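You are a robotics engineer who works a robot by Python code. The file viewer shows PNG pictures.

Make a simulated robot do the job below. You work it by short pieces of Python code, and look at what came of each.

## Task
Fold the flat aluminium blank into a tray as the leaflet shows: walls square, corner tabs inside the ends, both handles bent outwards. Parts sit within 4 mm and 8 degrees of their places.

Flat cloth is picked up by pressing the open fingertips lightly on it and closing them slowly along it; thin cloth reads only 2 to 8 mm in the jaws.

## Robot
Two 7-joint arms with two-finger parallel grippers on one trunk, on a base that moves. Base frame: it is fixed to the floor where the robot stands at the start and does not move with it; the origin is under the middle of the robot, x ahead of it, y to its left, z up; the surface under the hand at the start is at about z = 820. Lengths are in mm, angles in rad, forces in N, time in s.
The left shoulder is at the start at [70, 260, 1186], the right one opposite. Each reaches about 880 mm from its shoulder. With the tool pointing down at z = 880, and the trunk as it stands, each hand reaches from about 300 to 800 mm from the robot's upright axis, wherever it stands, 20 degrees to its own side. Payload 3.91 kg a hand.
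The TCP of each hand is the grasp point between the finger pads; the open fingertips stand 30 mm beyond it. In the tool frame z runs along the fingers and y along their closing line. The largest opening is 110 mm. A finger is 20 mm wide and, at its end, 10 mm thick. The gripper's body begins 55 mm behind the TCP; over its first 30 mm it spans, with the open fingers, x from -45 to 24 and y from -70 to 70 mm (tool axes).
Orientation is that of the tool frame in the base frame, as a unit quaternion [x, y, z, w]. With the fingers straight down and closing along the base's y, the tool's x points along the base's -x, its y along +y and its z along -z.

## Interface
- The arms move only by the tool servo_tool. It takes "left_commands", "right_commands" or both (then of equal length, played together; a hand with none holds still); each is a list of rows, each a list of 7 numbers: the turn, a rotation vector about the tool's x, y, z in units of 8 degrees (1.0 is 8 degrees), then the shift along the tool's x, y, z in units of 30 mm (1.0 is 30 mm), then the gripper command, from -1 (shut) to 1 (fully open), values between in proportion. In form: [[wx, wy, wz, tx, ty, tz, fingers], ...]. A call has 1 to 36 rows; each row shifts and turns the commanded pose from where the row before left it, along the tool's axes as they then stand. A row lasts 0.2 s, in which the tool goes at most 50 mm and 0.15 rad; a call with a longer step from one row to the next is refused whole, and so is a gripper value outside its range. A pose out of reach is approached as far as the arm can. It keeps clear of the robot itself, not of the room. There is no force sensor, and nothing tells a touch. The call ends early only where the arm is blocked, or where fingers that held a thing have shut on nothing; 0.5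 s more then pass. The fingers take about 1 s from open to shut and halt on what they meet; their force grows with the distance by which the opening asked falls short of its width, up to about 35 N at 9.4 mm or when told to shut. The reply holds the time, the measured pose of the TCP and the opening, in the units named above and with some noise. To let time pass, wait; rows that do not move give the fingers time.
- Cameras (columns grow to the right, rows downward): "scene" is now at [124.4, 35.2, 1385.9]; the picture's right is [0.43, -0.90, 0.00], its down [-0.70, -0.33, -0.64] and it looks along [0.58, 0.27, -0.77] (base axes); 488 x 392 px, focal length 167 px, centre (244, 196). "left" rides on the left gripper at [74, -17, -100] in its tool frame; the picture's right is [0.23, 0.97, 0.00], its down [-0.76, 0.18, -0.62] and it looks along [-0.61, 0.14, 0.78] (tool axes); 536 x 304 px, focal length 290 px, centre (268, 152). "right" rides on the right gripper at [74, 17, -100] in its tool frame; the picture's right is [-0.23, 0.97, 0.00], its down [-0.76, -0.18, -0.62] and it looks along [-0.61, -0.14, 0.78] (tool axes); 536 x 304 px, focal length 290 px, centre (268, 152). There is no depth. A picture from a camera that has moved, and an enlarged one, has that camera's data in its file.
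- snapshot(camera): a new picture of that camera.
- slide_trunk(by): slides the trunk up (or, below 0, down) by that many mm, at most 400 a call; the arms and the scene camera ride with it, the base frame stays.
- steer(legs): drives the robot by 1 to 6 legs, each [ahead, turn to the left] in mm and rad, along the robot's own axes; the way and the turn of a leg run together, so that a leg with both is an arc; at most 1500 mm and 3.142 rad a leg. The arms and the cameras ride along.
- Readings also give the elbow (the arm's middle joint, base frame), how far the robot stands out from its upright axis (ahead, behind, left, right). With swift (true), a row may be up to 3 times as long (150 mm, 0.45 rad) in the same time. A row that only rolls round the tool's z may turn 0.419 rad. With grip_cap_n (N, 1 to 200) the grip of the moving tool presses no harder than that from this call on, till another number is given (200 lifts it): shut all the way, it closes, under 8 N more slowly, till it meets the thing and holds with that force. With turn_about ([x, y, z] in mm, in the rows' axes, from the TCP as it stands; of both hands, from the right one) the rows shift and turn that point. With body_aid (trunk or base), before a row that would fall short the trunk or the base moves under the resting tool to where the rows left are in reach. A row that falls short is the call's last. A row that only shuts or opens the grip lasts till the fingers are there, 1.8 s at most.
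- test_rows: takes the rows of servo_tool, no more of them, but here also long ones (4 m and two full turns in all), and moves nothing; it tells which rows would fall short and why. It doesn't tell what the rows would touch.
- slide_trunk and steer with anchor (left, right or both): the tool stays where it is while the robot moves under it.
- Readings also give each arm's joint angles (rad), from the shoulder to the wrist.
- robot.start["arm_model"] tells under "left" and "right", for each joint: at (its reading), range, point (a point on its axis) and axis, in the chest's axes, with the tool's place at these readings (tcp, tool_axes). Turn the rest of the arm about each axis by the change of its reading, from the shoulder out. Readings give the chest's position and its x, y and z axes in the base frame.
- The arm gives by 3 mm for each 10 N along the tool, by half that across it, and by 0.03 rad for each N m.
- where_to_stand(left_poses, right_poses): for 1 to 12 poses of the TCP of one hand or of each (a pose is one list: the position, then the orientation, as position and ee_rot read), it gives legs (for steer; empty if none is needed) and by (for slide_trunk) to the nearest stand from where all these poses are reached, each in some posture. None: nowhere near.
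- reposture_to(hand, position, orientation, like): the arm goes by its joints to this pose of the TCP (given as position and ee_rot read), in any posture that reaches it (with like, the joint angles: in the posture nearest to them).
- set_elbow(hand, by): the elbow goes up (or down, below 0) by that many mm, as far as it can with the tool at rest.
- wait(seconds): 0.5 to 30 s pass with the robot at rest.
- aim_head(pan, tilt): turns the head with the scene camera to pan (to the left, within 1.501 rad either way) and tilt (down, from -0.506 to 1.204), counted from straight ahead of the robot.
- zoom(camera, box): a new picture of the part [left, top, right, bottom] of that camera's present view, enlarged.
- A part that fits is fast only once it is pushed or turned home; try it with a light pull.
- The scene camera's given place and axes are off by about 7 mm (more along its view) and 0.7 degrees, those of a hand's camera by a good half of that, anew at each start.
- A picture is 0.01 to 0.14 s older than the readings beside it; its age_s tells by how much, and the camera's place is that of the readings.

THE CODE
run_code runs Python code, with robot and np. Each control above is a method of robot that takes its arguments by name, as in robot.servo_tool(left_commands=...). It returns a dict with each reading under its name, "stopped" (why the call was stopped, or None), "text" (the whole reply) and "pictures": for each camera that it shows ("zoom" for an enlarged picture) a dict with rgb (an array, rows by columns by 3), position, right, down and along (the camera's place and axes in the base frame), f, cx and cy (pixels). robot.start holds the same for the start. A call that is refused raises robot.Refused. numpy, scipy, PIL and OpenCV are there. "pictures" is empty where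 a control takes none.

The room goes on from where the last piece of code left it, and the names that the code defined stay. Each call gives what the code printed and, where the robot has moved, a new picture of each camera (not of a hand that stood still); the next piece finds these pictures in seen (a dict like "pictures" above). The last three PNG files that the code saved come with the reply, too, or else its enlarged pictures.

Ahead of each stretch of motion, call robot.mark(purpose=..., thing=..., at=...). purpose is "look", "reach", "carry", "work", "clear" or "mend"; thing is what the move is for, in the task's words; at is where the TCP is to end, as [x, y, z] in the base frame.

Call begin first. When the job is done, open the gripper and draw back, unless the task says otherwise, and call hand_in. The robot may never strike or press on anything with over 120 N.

Request:
begin()

```text
The code runs in /workdir/runs/start0.
t: 0.0
left_position: [554.2, 260.8, 1141.3]
left_ee_rot: [0.0, 1.0, 0.0, 0.0]
left_gripper_width: 109.8
left_joint angles: [2.258, 0.45, -2.056, 1.529, -1.459, 0.613, 2.531]
left_elbow: [353.5, 397.8, 1401.1]
right_position: [456.6, -16.2, 1141.8]
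right_ee_rot: [0.0, 1.0, -0.001, 0.0]
right_gripper_width: 110.1
right_joint angles: [2.332, 0.038, -1.892, 1.716, -1.162, 0.71, -3.011]
right_elbow: [350.3, -242.4, 1439.4]
trunk travel left (down, up): [-696.0, 244.0]
robot x, y, heading: [-1.3, 1.0, 0.003]
stands out: [607.0, 284.0, 482.0, 326.0]
chest position: [-0.3, 0.5, 1186.5]
chest axes: [[1.0, 0.0, -0.0002], [0.0, 1.0, -0.0001], [0.0002, 0.0001, 1.0]]
head pan, tilt: [0.442, 0.878]
at 0 s; pictures: scene, right, left
```

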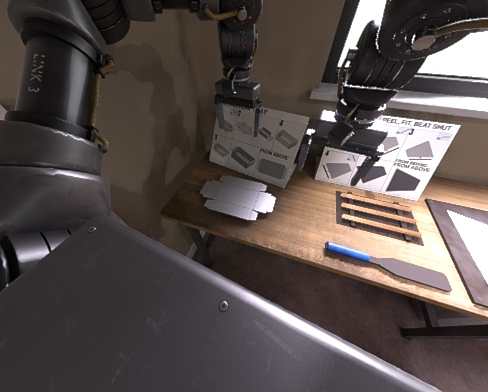

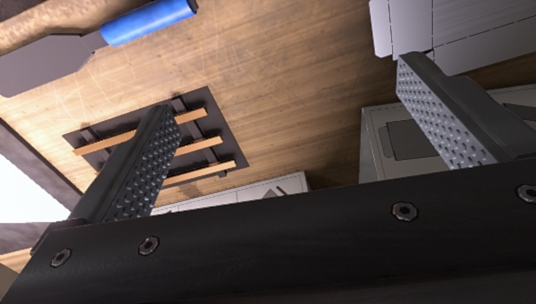

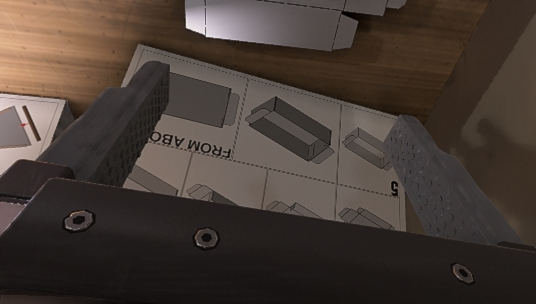

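```python
from PIL import Image
import json
print(robot.start.keys())
print(robot.start['arm_model'])
def save(p,name,scale=1):
    im=Image.fromarray(np.asarray(p['rgb']).astype(np.uint8))
    if scale!=1: im=im.resize((int(im.width*scale),int(im.height*scale)),Image.LANCZOS)
    im.save(name)
z1=robot.zoom(camera='scene',box=[200,95,320,195])
print(z1['text'])
p=z1['pictures']['zoom']; print(p['rgb'].shape,{k:v for k,v in p.items() if k!='rgb'})
save(p,'leaf.png',2)
z2=robot.zoom(camera='scene',box=[192,160,288,232])
save(z2['pictures']['zoom'],'blank.png',2)
```

```text
dict_keys(['stopped', 'text', 't', 'left_position', 'left_ee_rot', 'left_gripper_width', 'left_joint angles', 'left_elbow', 'right_position', 'right_ee_rot', 'right_gripper_width', 'right_joint angles', 'right_elbow', 'trunk travel left (down, up)', 'robot x, y, heading', 'stands out', 'chest position', 'chest axes', 'head pan, tilt', 'pictures', 'arm_model'])
{'left': {'at': [2.25828, 0.45117, -2.0553, 1.52804, -1.45997, 0.61348, 2.53003], 'range': [[-1.15192, 2.96706], [-0.40143, 2.56563], [-2.56563, 2.56563], [0.03491, 2.51327], [-1.46608, 1.46608], [-2.00713, 2.00713], [-3.00197, 3.00197]], 'point': [[69.8, 187.7, 0.1], [69.8, 260.0, 0.1], [148.7, 309.5, 65.0], [351.3, 400.3, 212.7], [516.7, 234.5, 209.6], [553.2, 260.1, 146.2], [553.2, 260.1, 91.2]], 'axis': [[0.0, -1.0, -0.0001], [-0.6348, -0.0001, 0.7727], [-0.6954, -0.4359, -0.5713], [0.4048, 0.4192, -0.8126], [-0.6694, -0.4695, -0.5757], [-0.5743, 0.8186, 0.0001], [0.0, -0.0001, 1.0]], 'slides': [False, False, False, False, False, False, False], 'tcp': [553.2, 260.2, -43.8], 'tool_axes': [[-1.0, -0.0002, 0.0], [-0.0002, 1.0, 0.0001], [0.0, 0.0001, -1.0]]}, 'right': {'at': [2.33159, 0.03822, -1.89141, 1.71618, -1.16239, 0.71035, -3.00999], 'range':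 [[-1.15192, 2.96706], [-0.40143, 2.56563], [-2.56563, 2.56563], [0.03491, 2.51327], [-1.46608, 1.46608], [-2.00713, 2.00713], [-3.00197, 3.00197]], 'point': [[69.8, -187.9, 0.1], [69.8, -260.3, 0.1], [151.9, -264.6, 78.3], [351.2, -245.4, 254.5], [406.1, -23.2, 204.9], [456.2, -16.6, 146.2], [456.2, -16.6, 91.2]], 'axis': [[0.0, -1.0, -0.0001], [0.6896, 0.0001, -0.7242], [0.7237, -0.0383, 0.6891], [-0.6457, 0.3149, 0.6956], [0.7513, 0.0995, 0.6524], [-0.1314, 0.9913, 0.0001], [0.0003, 0.0002, -1.0]], 'slides': [False, False, False, False, False, False, False], 'tcp': [456.3, -16.5, -43.8], 'tool_axes': [[-1.0, -0.0001, -0.0003], [-0.0001, 1.0, 0.0002], [0.0003, 0.0002, -1.0]]}}
3.92 times; it has an f, cx and cy of its own
(392, 488, 3) {'position': array([ 124.4,   35.2, 1385.9]), 'right': array([ 0.428 , -0.9038,  0.    ]), 'down': array([-0.6953, -0.3293, -0.6388]), 'along': array([ 0.5774,  0.2734, -0.7693]), 'f': 653.2, 'cx': 181.3, 'cy': 395.9, 'age_s': 0.02}
at 0 s; pictures: leaf.png, blank.png
```

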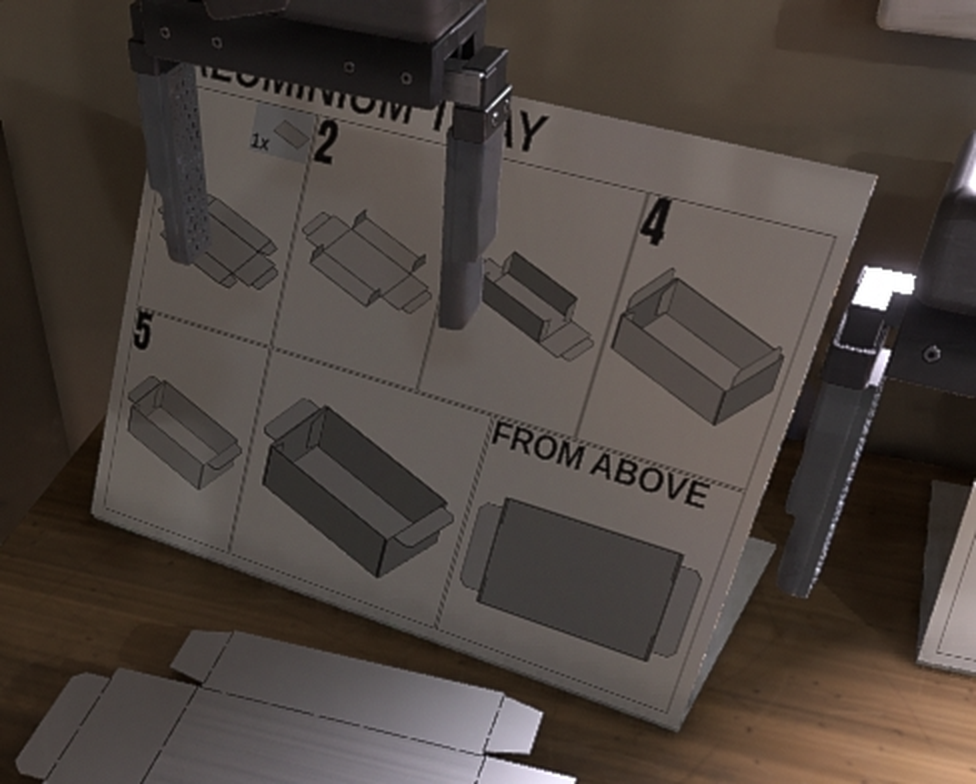

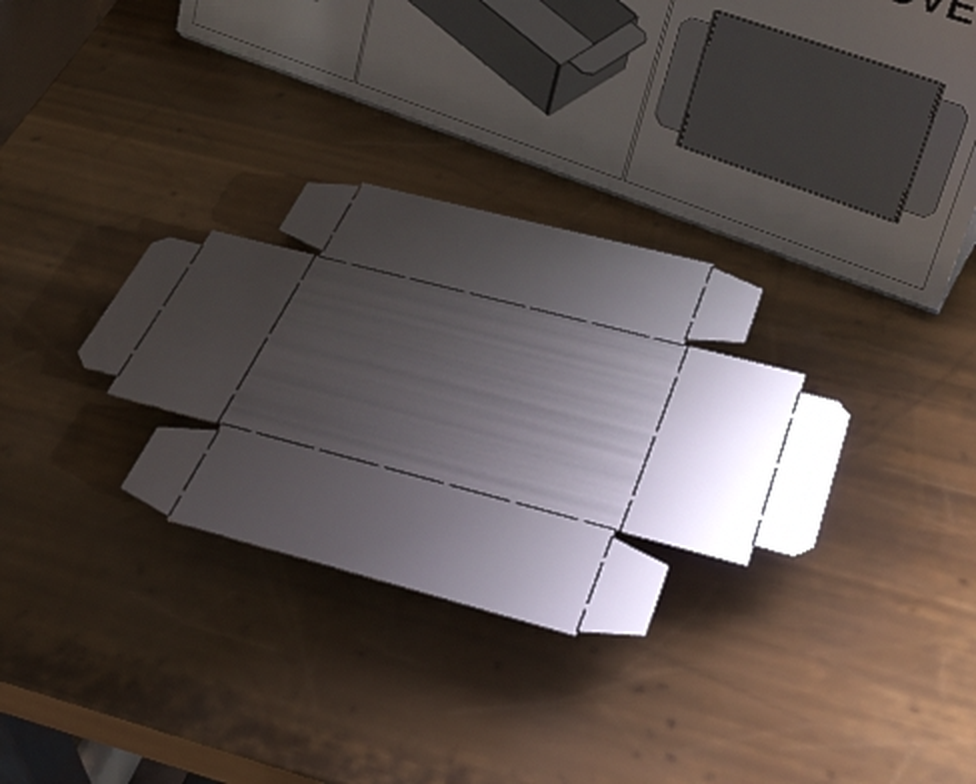

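```python
def Z(cam,box,name,scale=2,gain=1.0):
    z=robot.zoom(camera=cam,box=box); p=z['pictures']['zoom']
    a=np.clip(np.asarray(p['rgb']).astype(float)*gain,0,255).astype(np.uint8)
    im=Image.fromarray(a); im=im.resize((int(im.width*scale),int(im.height*scale)),Image.LANCZOS); im.save(name)
    return p
pa=Z('scene',[212,100,272,148],'a.png',gain=1.8)
pb=Z('scene',[252,112,312,160],'b.png',gain=1.8)
pc=Z('scene',[206,130,266,178],'c.png',gain=1.8)
```

```text
at 0 s; pictures: a.png, b.png, c.png
```

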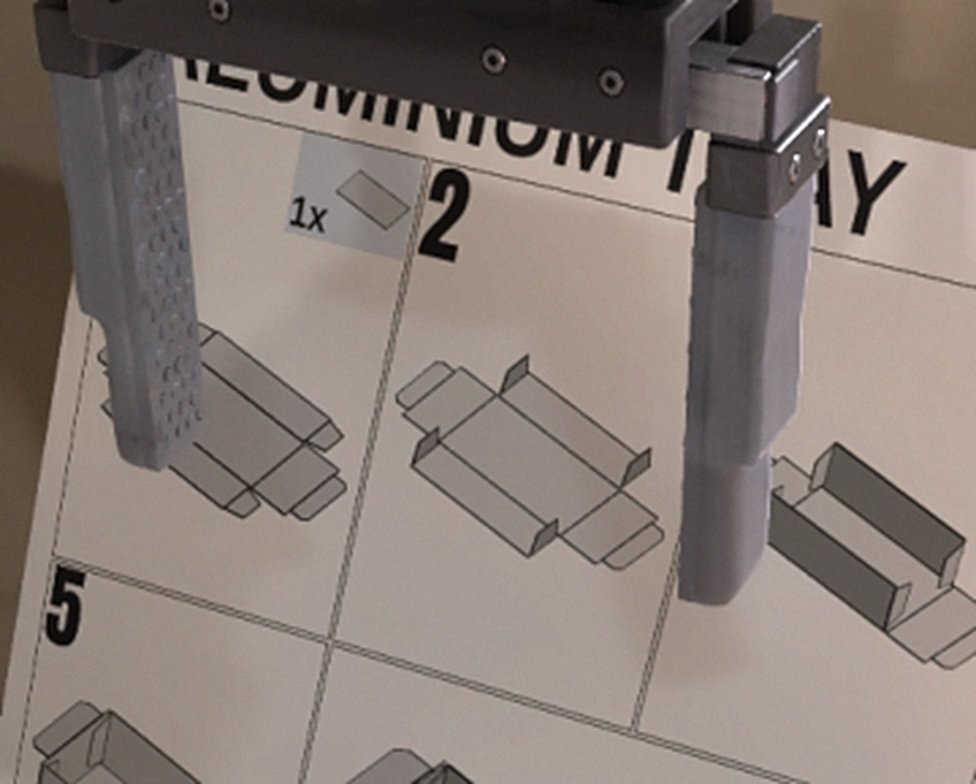

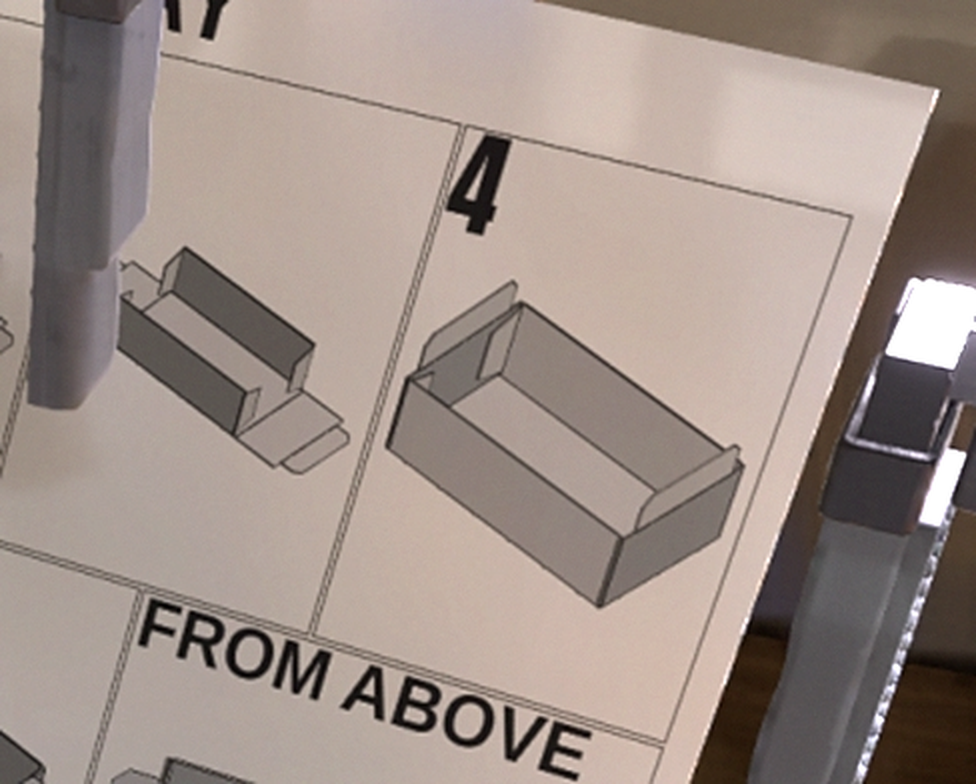

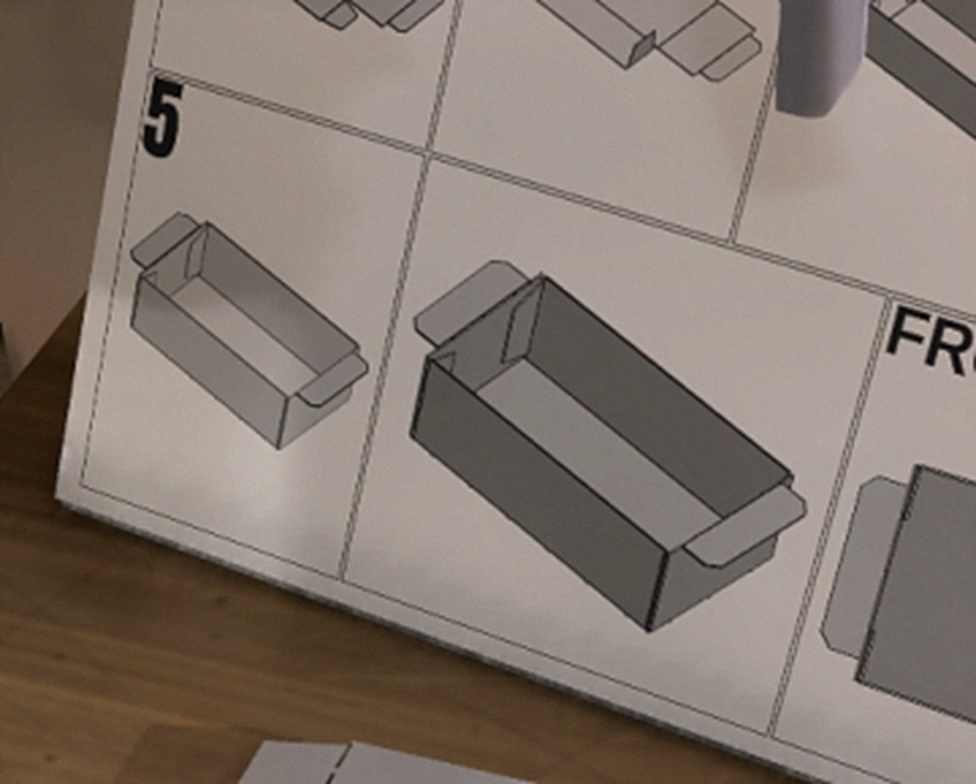

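```python
pl=Z('left',[160,0,430,150],'a.png',gain=1.5)
pr=Z('right',[340,0,536,110],'b.png',gain=1.2)
ps=robot.snapshot(camera='scene')['pictures']['scene']; save(ps,'c.png',2.5)
for p in (pl,pr,ps): print({k:v for k,v in p.items() if k!='rgb'})
```

```text
{'position': array([ 480.8,  242.7, 1241.7]), 'right': array([-2.263e-01,  9.741e-01, -3.000e-04]), 'down': array([0.7619, 0.1772, 0.623 ]), 'along': array([ 0.6069,  0.1407, -0.7823]), 'f': 575.3, 'cx': 214.4, 'cy': 301.7, 'age_s': 0.027}
{'position': array([3.828e+02, 1.100e+00, 1.242e+03]), 'right': array([0.2276, 0.9738, 0.0013]), 'down': array([ 0.7616, -0.1789,  0.6229]), 'along': array([ 0.6068, -0.1408, -0.7823]), 'f': 792.5, 'cx': -196.9, 'cy': 415.7, 'age_s': 0.043}
{'position': array([ 124.4,   35.2, 1385.9]), 'right': array([ 0.428 , -0.9038,  0.    ]), 'down': array([-0.6953, -0.3293, -0.6388]), 'along': array([ 0.5774,  0.2734, -0.7693]), 'f': 166.6, 'cx': 244.0, 'cy': 196.0, 'age_s': 0.02}
at 0 s; pictures: a.png, b.png, c.png
```

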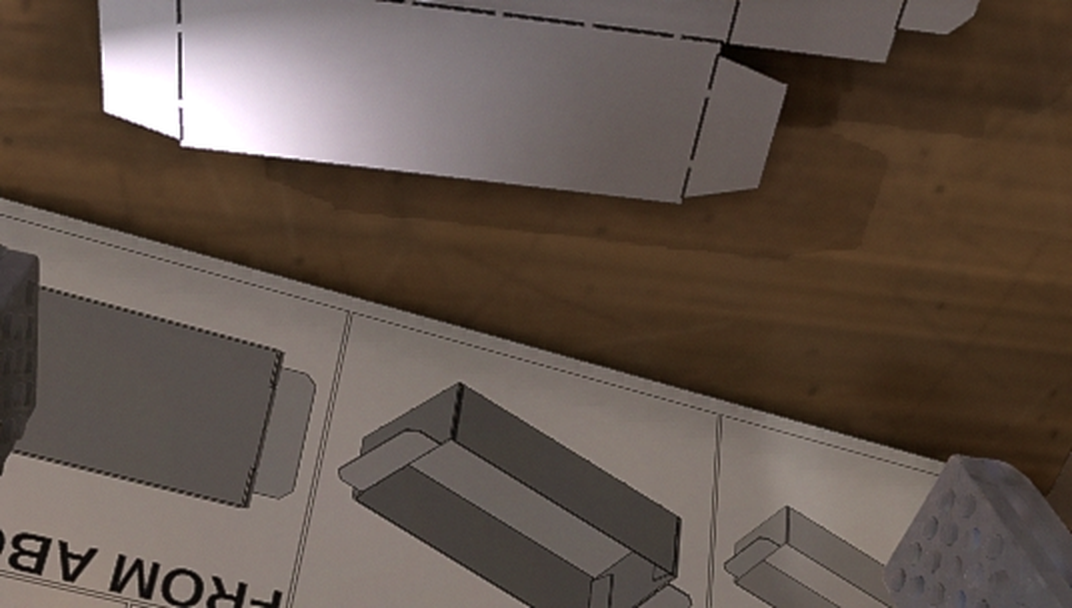

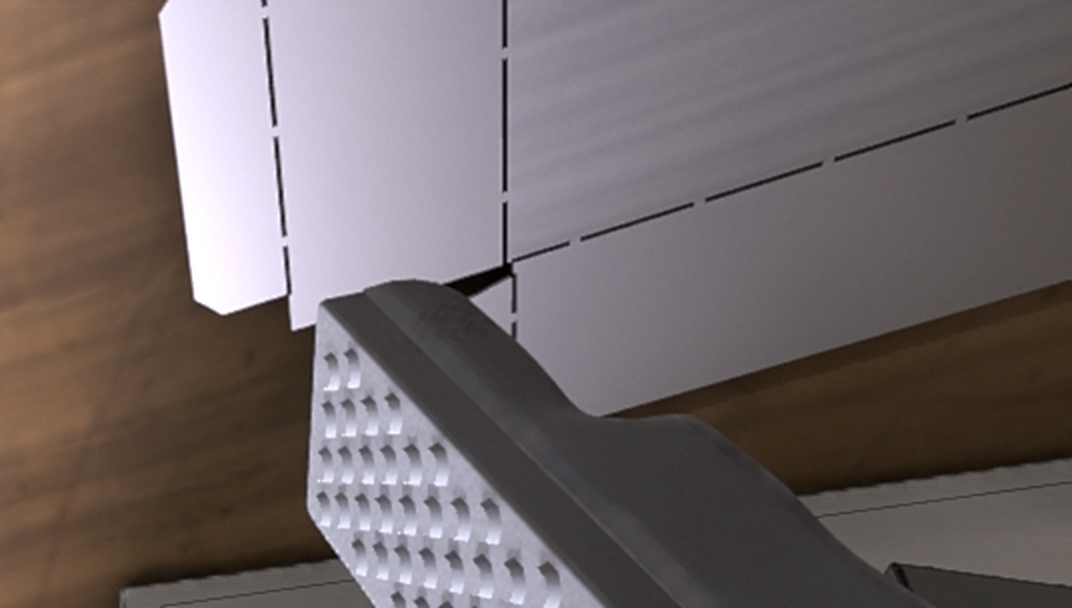

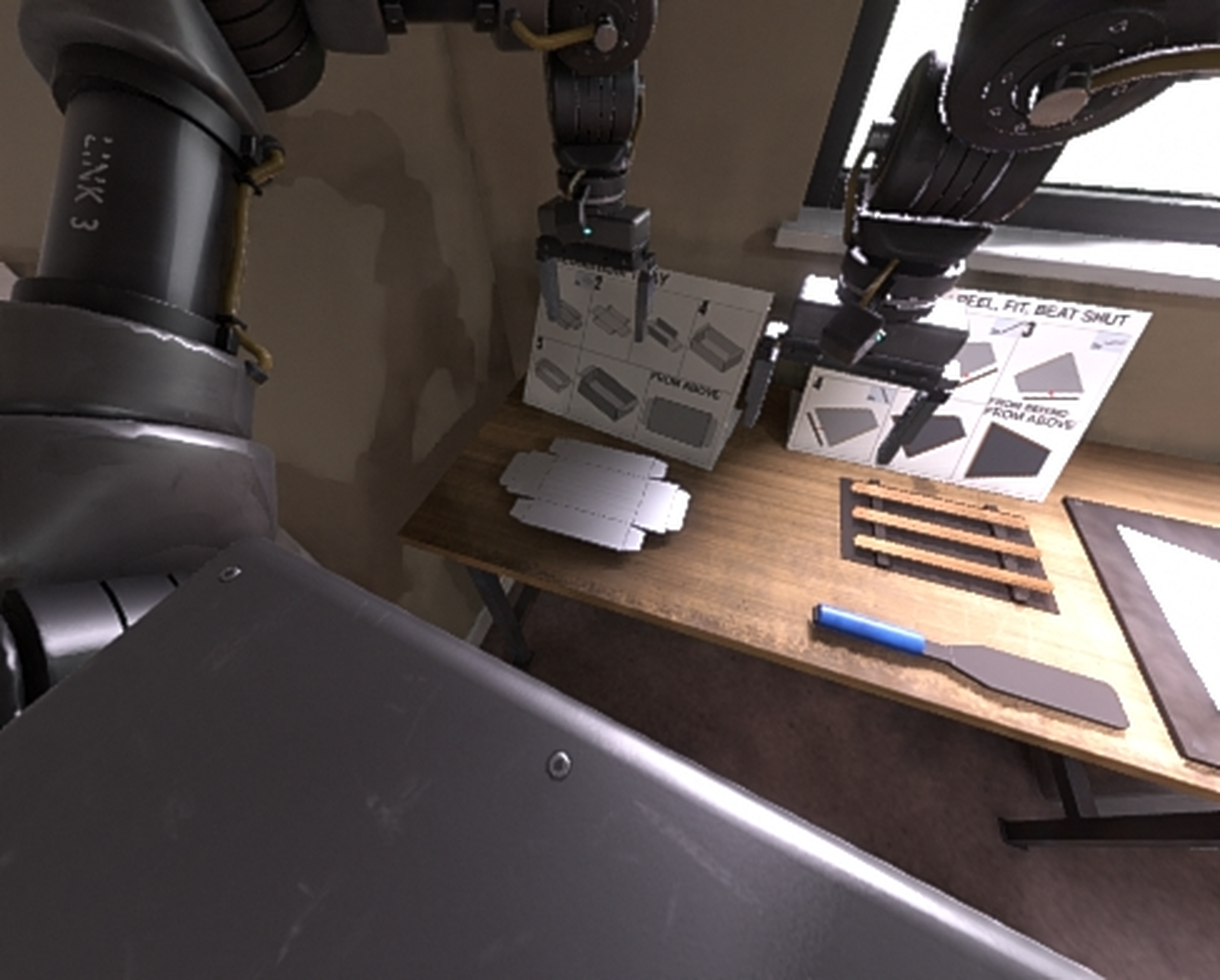

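```python
np.set_printoptions(precision=1,suppress=True,linewidth=160)
def ray(p,u,v,s=1):
    u=u/s; v=v/s
    d=np.array(p['along'])+np.array(p['right'])*(u-p['cx'])/p['f']+np.array(p['down'])*(v-p['cy'])/p['f']
    return np.array(p['position'],float),d/np.linalg.norm(d)
def tri(rays):
    A=np.zeros((3,3));b=np.zeros(3)
    for o,d in rays:
        M=np.eye(3)-np.outer(d,d);A+=M;b+=M@o
    x=np.linalg.solve(A,b)
    return x,[round(float(np.linalg.norm(np.cross(x-o,d))),1) for o,d in rays]
def onz(p,u,v,z,s=1):
    o,d=ray(p,u,v,s); return o+d*(z-o[2])/d[2]
def proj(p,X,s=1):
    X=np.atleast_2d(X)-np.array(p['position']); z=X@np.array(p['along'])
    return np.c_[p['cx']+p['f']*(X@np.array(p['right']))/z,p['cy']+p['f']*(X@np.array(p['down']))/z]*s
S=z2['pictures']['zoom']
print('far wall L',tri([ray(S,361,184,2),ray(pl,682,203,2)]))
print('far wall R',tri([ray(S,712,264,2),ray(pl,181,146,2)]))
print('tab FL o',tri([ray(S,307,183,2),ray(pl,758,187,2)]))
print('tab FL i',tri([ray(S,279,229,2),ray(pl,787,86,2)]))
print('tab FR o',tri([ray(S,762,289,2),ray(pl,104,111,2)]))
print('base FL',tri([ray(S,320,256,2),ray(pl,724,43,2)]))
print('end L far',tri([ray(S,211,231,2),ray(pl,886,62,2)]))
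print('base FR',tri([ray(S,687,346,2),ray(pr,508,262,2)]))
print('end R far',tri([ray(S,805,375,2),ray(pr,292,331,2)]))
print('h R',tri([ray(S,838,400,2),ray(pr,222,315,2)]),tri([ray(S,850,414,2),ray(pr,195,299,2)]),tri([ray(S,813,548,2),ray(pr,160,14,2)]))
print('leaflet bottom right',tri([ray(S,938,312,2),ray(pr,121,590,2)]))
for n,(u,v) in dict(lfR=(938,312),lfL=(180,33),te1=(0,682),te2=(300,780),tl1=(0,150),tl2=(115,0)).items(): print(n,onz(S,u,v,820,2))
for n,(u,v) in dict(corner=(400,533),te=(1218,795),far=(525,378),handle=(815,610),rack=(840,478),rack2=(842,558),lf2=(787,448),lf2r=(1043,500)).items(): print(n,onz(ps,u,v,820,2.5))
```

```text
far wall L (array([595. , 348.7, 859.7]), [6.6, 6.6])
far wall R (array([616.1, 186.1, 856.9]), [5.4, 5.4])
tab FL o (array([583.4, 369.9, 862.3]), [6.8, 6.8])
tab FL i (array([552.2, 365.8, 863.4]), [6.8, 6.8])
tab FR o (array([610.7, 161.2, 857.4]), [5.5, 5.5])
base FL (array([545.6, 342.1, 862.7]), [7.3, 7.3])
end L far (array([538.5, 391.8, 864.1]), [6.8, 6.8])
base FR (array([543. , 166. , 892.4]), [1.1, 1.1])
end R far (array([547.5, 119.8, 893.7]), [1.3, 1.3])
h R (array([539.6, 104.1, 895.3]), [1.2, 1.2]) (array([533.9,  97.8, 896.7]), [1.3, 1.3]) (array([475.4,  91.8, 890.9]), [2.2, 2.2])
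leaflet bottom right (array([618.5,  84.9, 875.1]), [1.1, 1.1])
lfR [670.8  89.2 820. ]
lfL [692.7 507.6 820. ]
te1 [333.6 356.6 820. ]
te2 [347.2 232.9 820. ]
tl1 [577.7 538.  820. ]
tl2 [701.5 554.4 820. ]
corner [320.8 506.1 820. ]
te [ 441.4 -553.6  820. ]
far [765.6 552.7 820. ]
handle [ 473.3 -122.9  820. ]
rack [ 752.8 -127.7  820. ]
rack2 [ 579.3 -148.6  820. ]
lf2 [790.3 -27.  820. ]
lf2r [ 849.7 -451.   820. ]
at 0 s; pictures: none, as the robot has not moved
```

```python
import cv2,time,pickle
from scipy.spatial.transform import Rotation as Rot
SIZE={'scene':(488,392),'left':(536,304),'right':(536,304)}
def hires(cam,k=3,box=None):
    """mosaic of zooms at k times; returns picture dict"""
    W,H=SIZE[cam]
    r=robot.snapshot(camera=cam); base=r['pictures'][cam]
    if box is None: box=[0,0,W,H]
    box=[max(0,int(box[0])),max(0,int(box[1])),min(W,int(np.ceil(box[2]))),min(H,int(np.ceil(box[3])))]
    ow,oh=int((box[2]-box[0])*k),int((box[3]-box[1])*k)
    out=np.zeros((oh,ow,3),np.float32); wt=np.zeros((oh,ow,1),np.float32)
    F=base['f']*k; CX=(base['cx']-box[0])*k; CY=(base['cy']-box[1])*k
    tw,th=W/k,H/k
    nx=max(1,int(np.ceil((box[2]-box[0]-3)/(tw-3)))); ny=max(1,int(np.ceil((box[3]-box[1]-3)/(th-3))))
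    xs=np.linspace(box[0],box[2]-tw,nx) if nx>1 else [np.clip((box[0]+box[2]-tw)/2,0,W-tw)]
    ys=np.linspace(box[1],box[3]-th,ny) if ny>1 else [np.clip((box[1]+box[3]-th)/2,0,H-th)]
    for x in xs:
        for y in ys:
            p=robot.zoom(camera=cam,box=[float(x),float(y),float(x+tw),float(y+th)])['pictures']['zoom']
            s=F/p['f']
            M=np.array([[s,0,CX-0.5-s*(p['cx']-0.5)],[0,s,CY-0.5-s*(p['cy']-0.5)]])
            a=np.asarray(p['rgb']).astype(np.float32)
            out+=cv2.warpAffine(a,M,(ow,oh)); wt+=cv2.warpAffine(np.ones(a.shape[:2],np.float32),M,(ow,oh))[...,None]
    q=dict(base); q.update(rgb=np.clip(out/np.maximum(wt,1e-3),0,255).astype(np.uint8),f=F,cx=CX,cy=CY,cam=cam,k=k)
    return q
t0=time.time()
print(robot.snapshot(camera='left').keys())
H0s=hires('scene',6,[150,60,470,300]); print(time.time()-t0)
H0l=hires('left',3); H0r=hires('right',3); print(time.time()-t0)
def gam(a,g=0.7): return (255*(np.asarray(a)/255.)**g).astype(np.uint8)
def sv(p,name,g=0.7): Image.fromarray(gam(p['rgb'],g)).save(name)
sv(H0s,'a.png');sv(H0l,'b.png');sv(H0r,'c.png')
```

```text
dict_keys(['stopped', 'text', 'taken', 'pictures'])
8.38504433631897
19.324321508407593
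at 0 s; pictures: a.png, b.png, c.png
```

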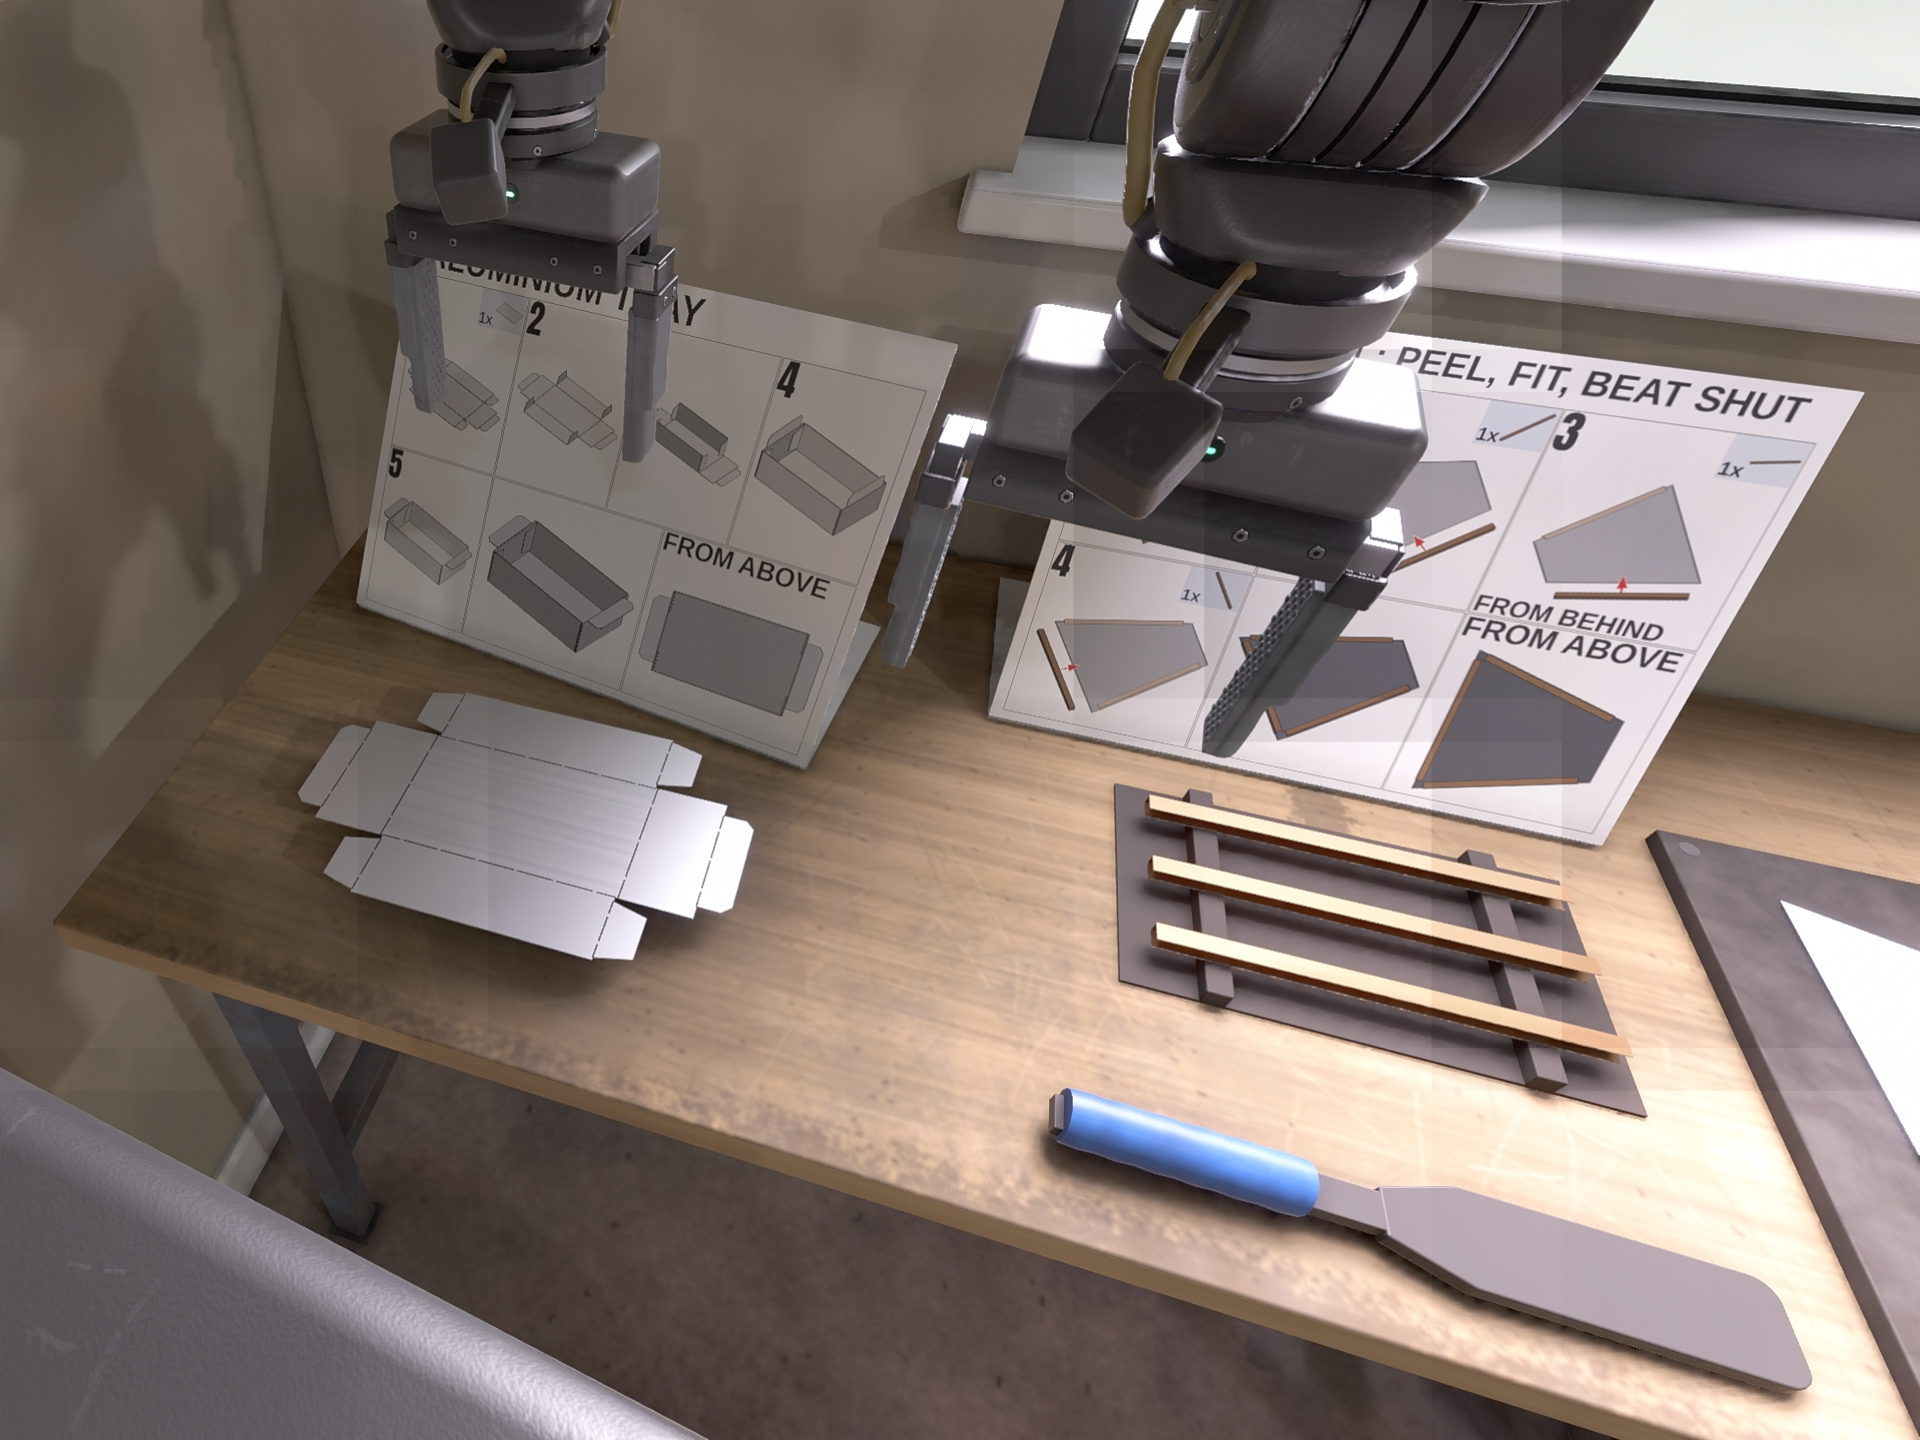

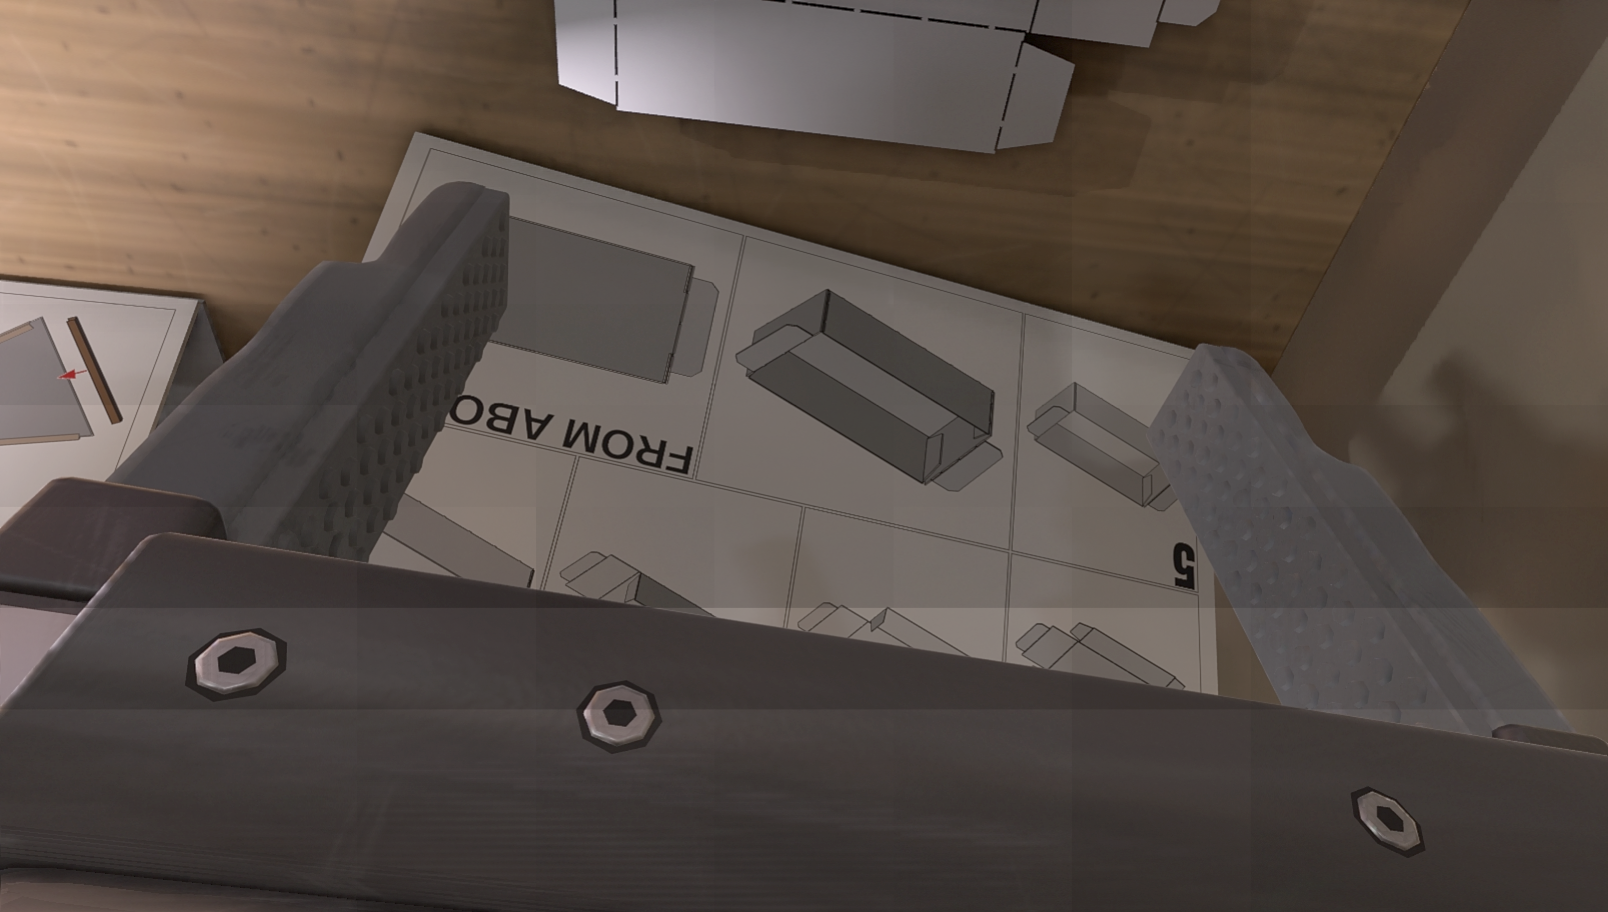

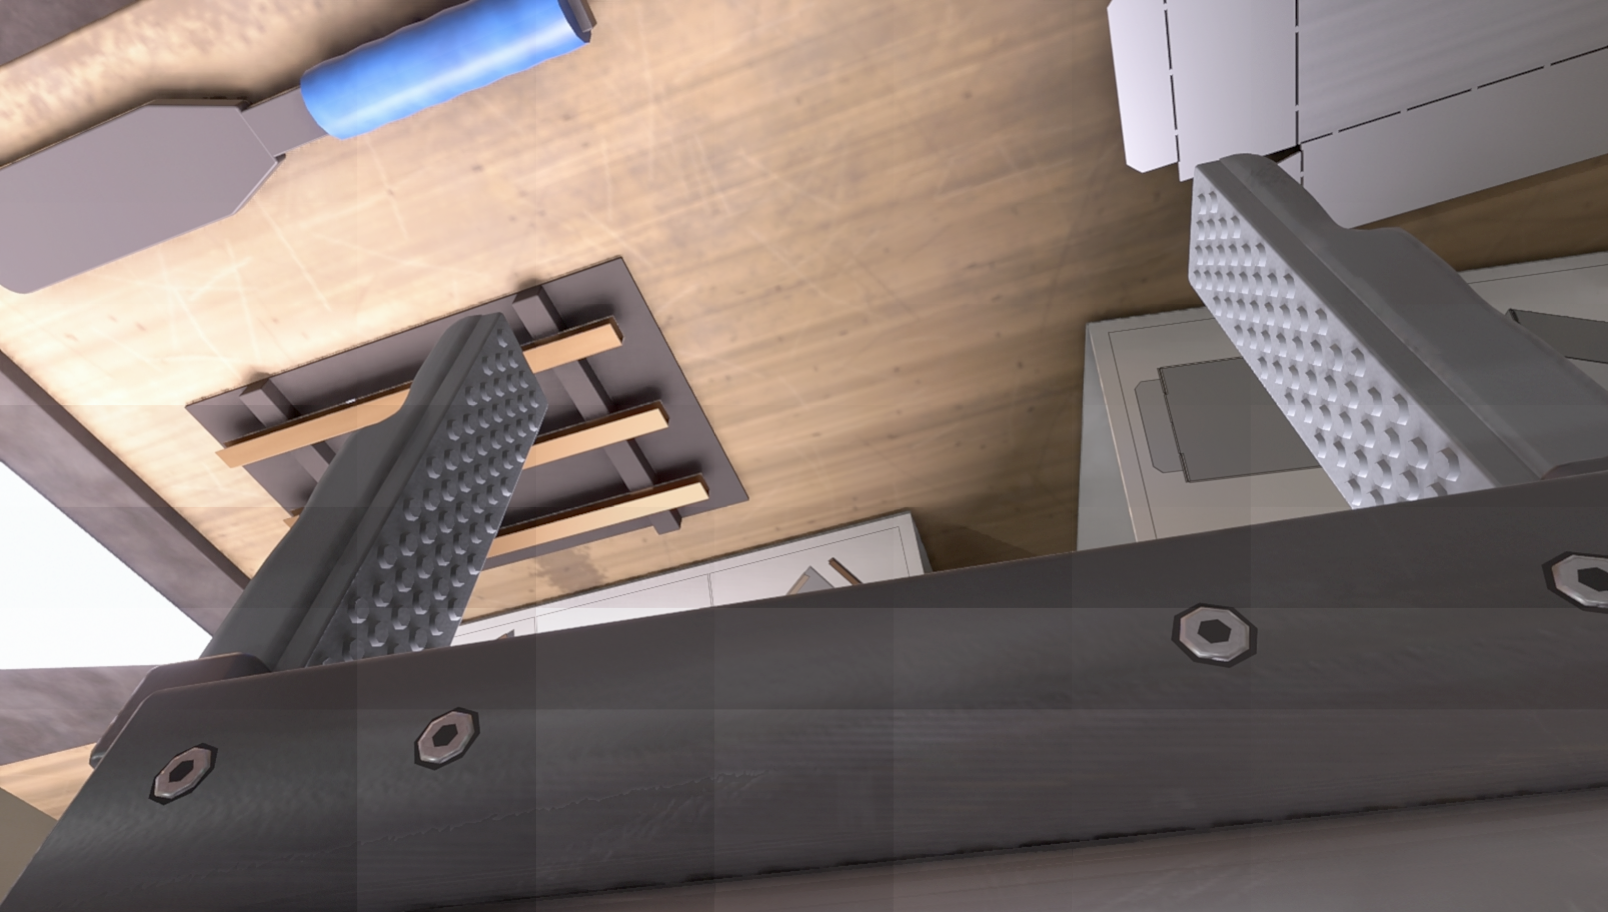

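```python
from scipy.optimize import least_squares
def Rq(q): return Rot.from_quat(q).as_matrix()
def Rv(v): return Rot.from_rotvec(v).as_matrix()
CAL={c:np.zeros(8) for c in SIZE}  # dpos(3, cam axes), drot(3), k1, df
def camax(p):
    A=np.c_[p['right'],p['down'],p['along']]; U,_,Vt=np.linalg.svd(A); return U@Vt
def cpose(p,cal=None):
    c=(cal or CAL)[p['cam']]; 
    if 'A' not in p: p['A']=camax(p)
    A=p['A']
    return np.array(p['position'])+A@c[:3],A@Rv(c[3:6]),c[6],c[7]
def proj(p,X,cal=None):
    o,A,k1,df=cpose(p,cal); Y=(np.atleast_2d(X)-o)@A; n=Y[:,:2]/Y[:,2:3]
    n=n*(1+k1*(n**2).sum(1,keepdims=True))*(1+df)
    return n*p['f']+np.array([p['cx'],p['cy']])
def ray(p,u,v,cal=None):
    o,A,k1,df=cpose(p,cal); m=np.array([u-p['cx'],v-p['cy']])/p['f']/(1+df); n=m.copy()
    for _ in range(10): n=m/(1+k1*n@n)
    d=A@np.r_[n,1]; return o,d/np.linalg.norm(d)
def onz(p,u,v,z):
    o,d=ray(p,u,v); return o+d*(z-o[2])/d[2]
s,l,r=H0s,H0l,H0r
free=[[(s,799,755),(l,430,149),(r,1109,332)],[(s,806,766),(l,416,131),(r,1088,323)],
[(s,652,668),(l,694,265)],[(s,674,590),(l,667,383)],[(s,784,716),(r,1158,367)],[(s,810,634),(r,1186,481)],
[(s,578,651),(l,828,289)],[(s,537,520),(l,926,484)],[(s,493,479),(l,1011,551)],[(s,463,632),(l,1024,314)],[(s,622,690),(l,744,236)],
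[(s,439,586),(l,1075,382)],[(s,1002,708),(l,176,310),(r,898,526)],[(s,1079,666),(l,58,377)],
[(s,1119,980),(r,622,257)],[(s,1115,784),(r,748,499)],[(s,1646,1115),(r,186,406)],
[(s,466,693),(l,995,153)],[(s,673,740),(l,617,110)],[(s,434,692),(l,1053,142)],[(s,417,720),(l,1074,65)],[(s,702,755),(l,559,84)],[(s,377,721),(l,1149,47)],
[(s,727,805),(r,1180,182)],[(s,747,820),(r,1142,173)],[(s,753,828),(r,1127,164)],[(s,731,908),(r,1108,7)],[(s,658,788),(r,1299,144)]]
st=robot.start
TL=(np.array([553.6,260.7,1142.0]),Rq([0,1,0,0])); TR=(np.array([456.3,-16.1,1142.2]),Rq([0,1,-0.0003,0]))
scr=[(s,TL,3,413,235),(s,TL,2,453,242),(s,TL,1,554,261),(s,TL,0,597,270),(s,TR,3,999,481),(s,TR,2,1066,495),(s,TR,1,1241,535),(s,TR,0,1316,552),
(l,TL,0,236,661),(l,TL,1,619,713),(l,TL,2,1389,820),(r,TR,0,182,772),(r,TR,1,446,737),(r,TR,2,1214,632),(r,TR,3,1594,579)]
tips=[(l,TL,1,-1,508,195),(l,TL,-1,-1,507,305),(l,TL,1,1,1200,346),(l,TL,-1,1,1148,432),(r,TR,1,-1,500,314),(r,TR,-1,-1,547,403),(r,TR,1,1,1197,168),(r,TR,-1,1,1189,280)]
for p in (s,l,r): print(p['position'],p['right'],p['along'],p['f'])
X0=np.array([tri([ray(*o) for o in f])[0] for f in free])
def res(x):
    cal={'scene':x[0:8],'left':x[8:16],'right':x[16:24]}; sx,a,b,sz,w,tz=x[24:30]; X=x[30:].reshape(-1,3); R=[]
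    for f,P in zip(free,X):
        for p,u,v in f: R+=list((proj(p,P,cal)[0]-[u+.5,v+.5])/1.0)
    for p,T,i,u,v in scr: R+=list((proj(p,T[0]+T[1]@[sx,[-b,-a,a,b][i],sz],cal)[0]-[u+.5,v+.5])/(1.5 if p is s else 6))
    for p,T,i,j,u,v in tips: R+=list((proj(p,T[0]+T[1]@[i*w,j*55,tz],cal)[0]-[u+.5,v+.5])/5)
    R+=[(tz-29.5)/1]
    for c,m in (('scene',1),('left',.55),('right',.55)): R+=list(cal[c]/np.array([5*m,5*m,8*m,.009*m,.009*m,.009*m,.03,.01]))
    R+=list((X[17:,2]-X[17:,2].mean())/0.5)+list((X[14:17,2]-X[14:17,2].mean())/0.7)
    return np.array(R)
o=least_squares(res,np.r_[np.zeros(24),12,25,45,-65,8,30,X0.ravel()],x_scale='jac')
np.set_printoptions(precision=4); print(o.cost,len(o.fun),o.x[:24].reshape(3,8),o.x[24:30]); np.set_printoptions(precision=1); print(o.x[30:].reshape(-1,3)); print(o.fun)
cov=np.linalg.inv(o.jac.T@o.jac); print(np.round(np.sqrt(np.diag(cov))[:24],4).tolist(),np.sqrt(np.diag(cov))[-3:])
```

```text
[ 124.4   35.2 1385.9] [ 0.4 -0.9  0. ] [ 0.6  0.3 -0.8] 999.5999999999999
[ 480.8  242.7 1241.7] [-0.2  1.  -0. ] [ 0.6  0.1 -0.8] 869.4000000000001
[ 382.8    1.1 1242. ] [0.2 1.  0. ] [ 0.6 -0.1 -0.8] 869.4000000000001
26.78833287061379 203 [[-2.5635  9.3282 -5.8201  0.0018 -0.0043  0.0073  0.0007 -0.0029]
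 [-7.6539 -0.4718  7.5365  0.0018  0.0001  0.0023  0.0088  0.0026]
 [-5.0671  4.0427  5.7064 -0.0031 -0.0048 -0.0072  0.0014  0.0074]] [ 22.4725  25.2625  45.8789 -63.2032   9.2023  29.0894]
[[ 664.3   98.   825. ]
 [ 660.5   89.3  818.2]
 [ 683.   227.7  849.2]
 [ 716.2  225.7  903.3]
 [ 674.5  116.6  850.2]
 [ 709.7  115.8  902.4]
 [ 685.5  294.7  840.6]
 [ 736.2  354.   917.9]
 [ 758.7  403.9  929.6]
 [ 684.5  402.8  824.2]
 [ 674.4  249.2  824.4]
 [ 705.1  435.   848.4]
 [ 783.5  -36.1  823.6]
 [ 810.8  -76.9  861.5]
 [ 569.3 -149.4  811.4]
 [ 749.5 -129.1  811.3]
 [ 603.4 -440.5  811.4]
 [ 601.   351.3  844.1]
 [ 620.3  184.3  844.3]
 [ 590.7  374.7  844.2]
 [ 558.6  370.6  844.1]
 [ 615.   159.2  844.3]
 [ 545.1  398.1  844.1]
 [ 577.1  126.7  844.1]
 [ 569.   109.5  844.2]
 [ 563.4  103.   844.2]
 [ 494.6   95.3  844. ]
 [ 570.9  177.7  844.2]]
[-1.4 -0.8  0.  -0.3 -0.9  0.3 -0.4  1.1 -0.6  0.5  0.5  0.  -0.3  0.1 -0.2  0.1  0.3 -0.2  0.2 -0.1 -0.6 -0.9 -0.6 -0.4  0.1  0.3  0.2  0.1 -1.5  0.3 -0.9
  0.3 -0.6  0.1 -0.4  0.1  0.7  0.   0.4 -0.1 -0.5 -0.1 -0.3  0.  -0.6  0.1 -0.3  0.1  0.   0.   0.   0.   1.   0.1  0.2 -0.2  0.7 -0.1  0.2 -0.3  0.1 -0.2
 -0.3 -0.  -0.2  0.1  0.1 -0.5 -0.1 -0.4 -0.2  0.4 -0.1  0.4  0.3 -0.4  0.1 -0.2  0.6  0.4  0.4  0.1 -0.   0.2 -0.   0.1  0.7 -0.   0.4 -0.1  0.7  0.2  0.4
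 -0.   0.7 -0.3  0.3 -0.1  0.5 -0.3  0.2 -0.3 -0.   0.4  0.1  0.2  0.3  1.1  0.5  0.4  0.5 -0.7  0.  -0.4 -0.5 -0.1 -0.3  0.1  0.  -0.1 -0.3  0.2 -0.1  0.1
  0.  -0.6  0.   0.1 -0.1  0.6 -0.3 -0.1  0.4 -0.2  0.   0.4 -0.3  0.  -0.  -0.5  0.1  0.1 -0.1 -0.1  0.1 -0.1  0.   0.1  0.   0.3 -0.2  0.4 -0.2 -0.6 -0.3
 -0.1  0.1  0.1 -0.2  0.1 -0.6  0.  -0.1 -0.2 -0.4 -0.5  1.9 -0.7  0.2 -0.5  0.8  0.  -0.3 -2.8 -0.2  1.7  0.4  0.   0.5  0.3  0.3 -1.8  1.5  1.3 -0.6 -1.
 -1.5  0.   0.7 -0.1  0.2  0.1 -0.   0.2 -0.2 -0.1  0.1  0.1 -0.3  0.1  0.  -0.1  0.1]
[1.4132, 1.4841, 2.481, 0.0031, 0.0025, 0.0021, 0.0045, 0.0053, 0.3406, 0.7555, 1.1655, 0.0034, 0.0026, 0.0024, 0.0108, 0.006, 0.3696, 0.7382, 1.1477, 0.0029, 0.0029, 0.0021, 0.0108, 0.0049] [1.9 0.9 3.1]
at 0 s; pictures: none, as the robot has not moved
```

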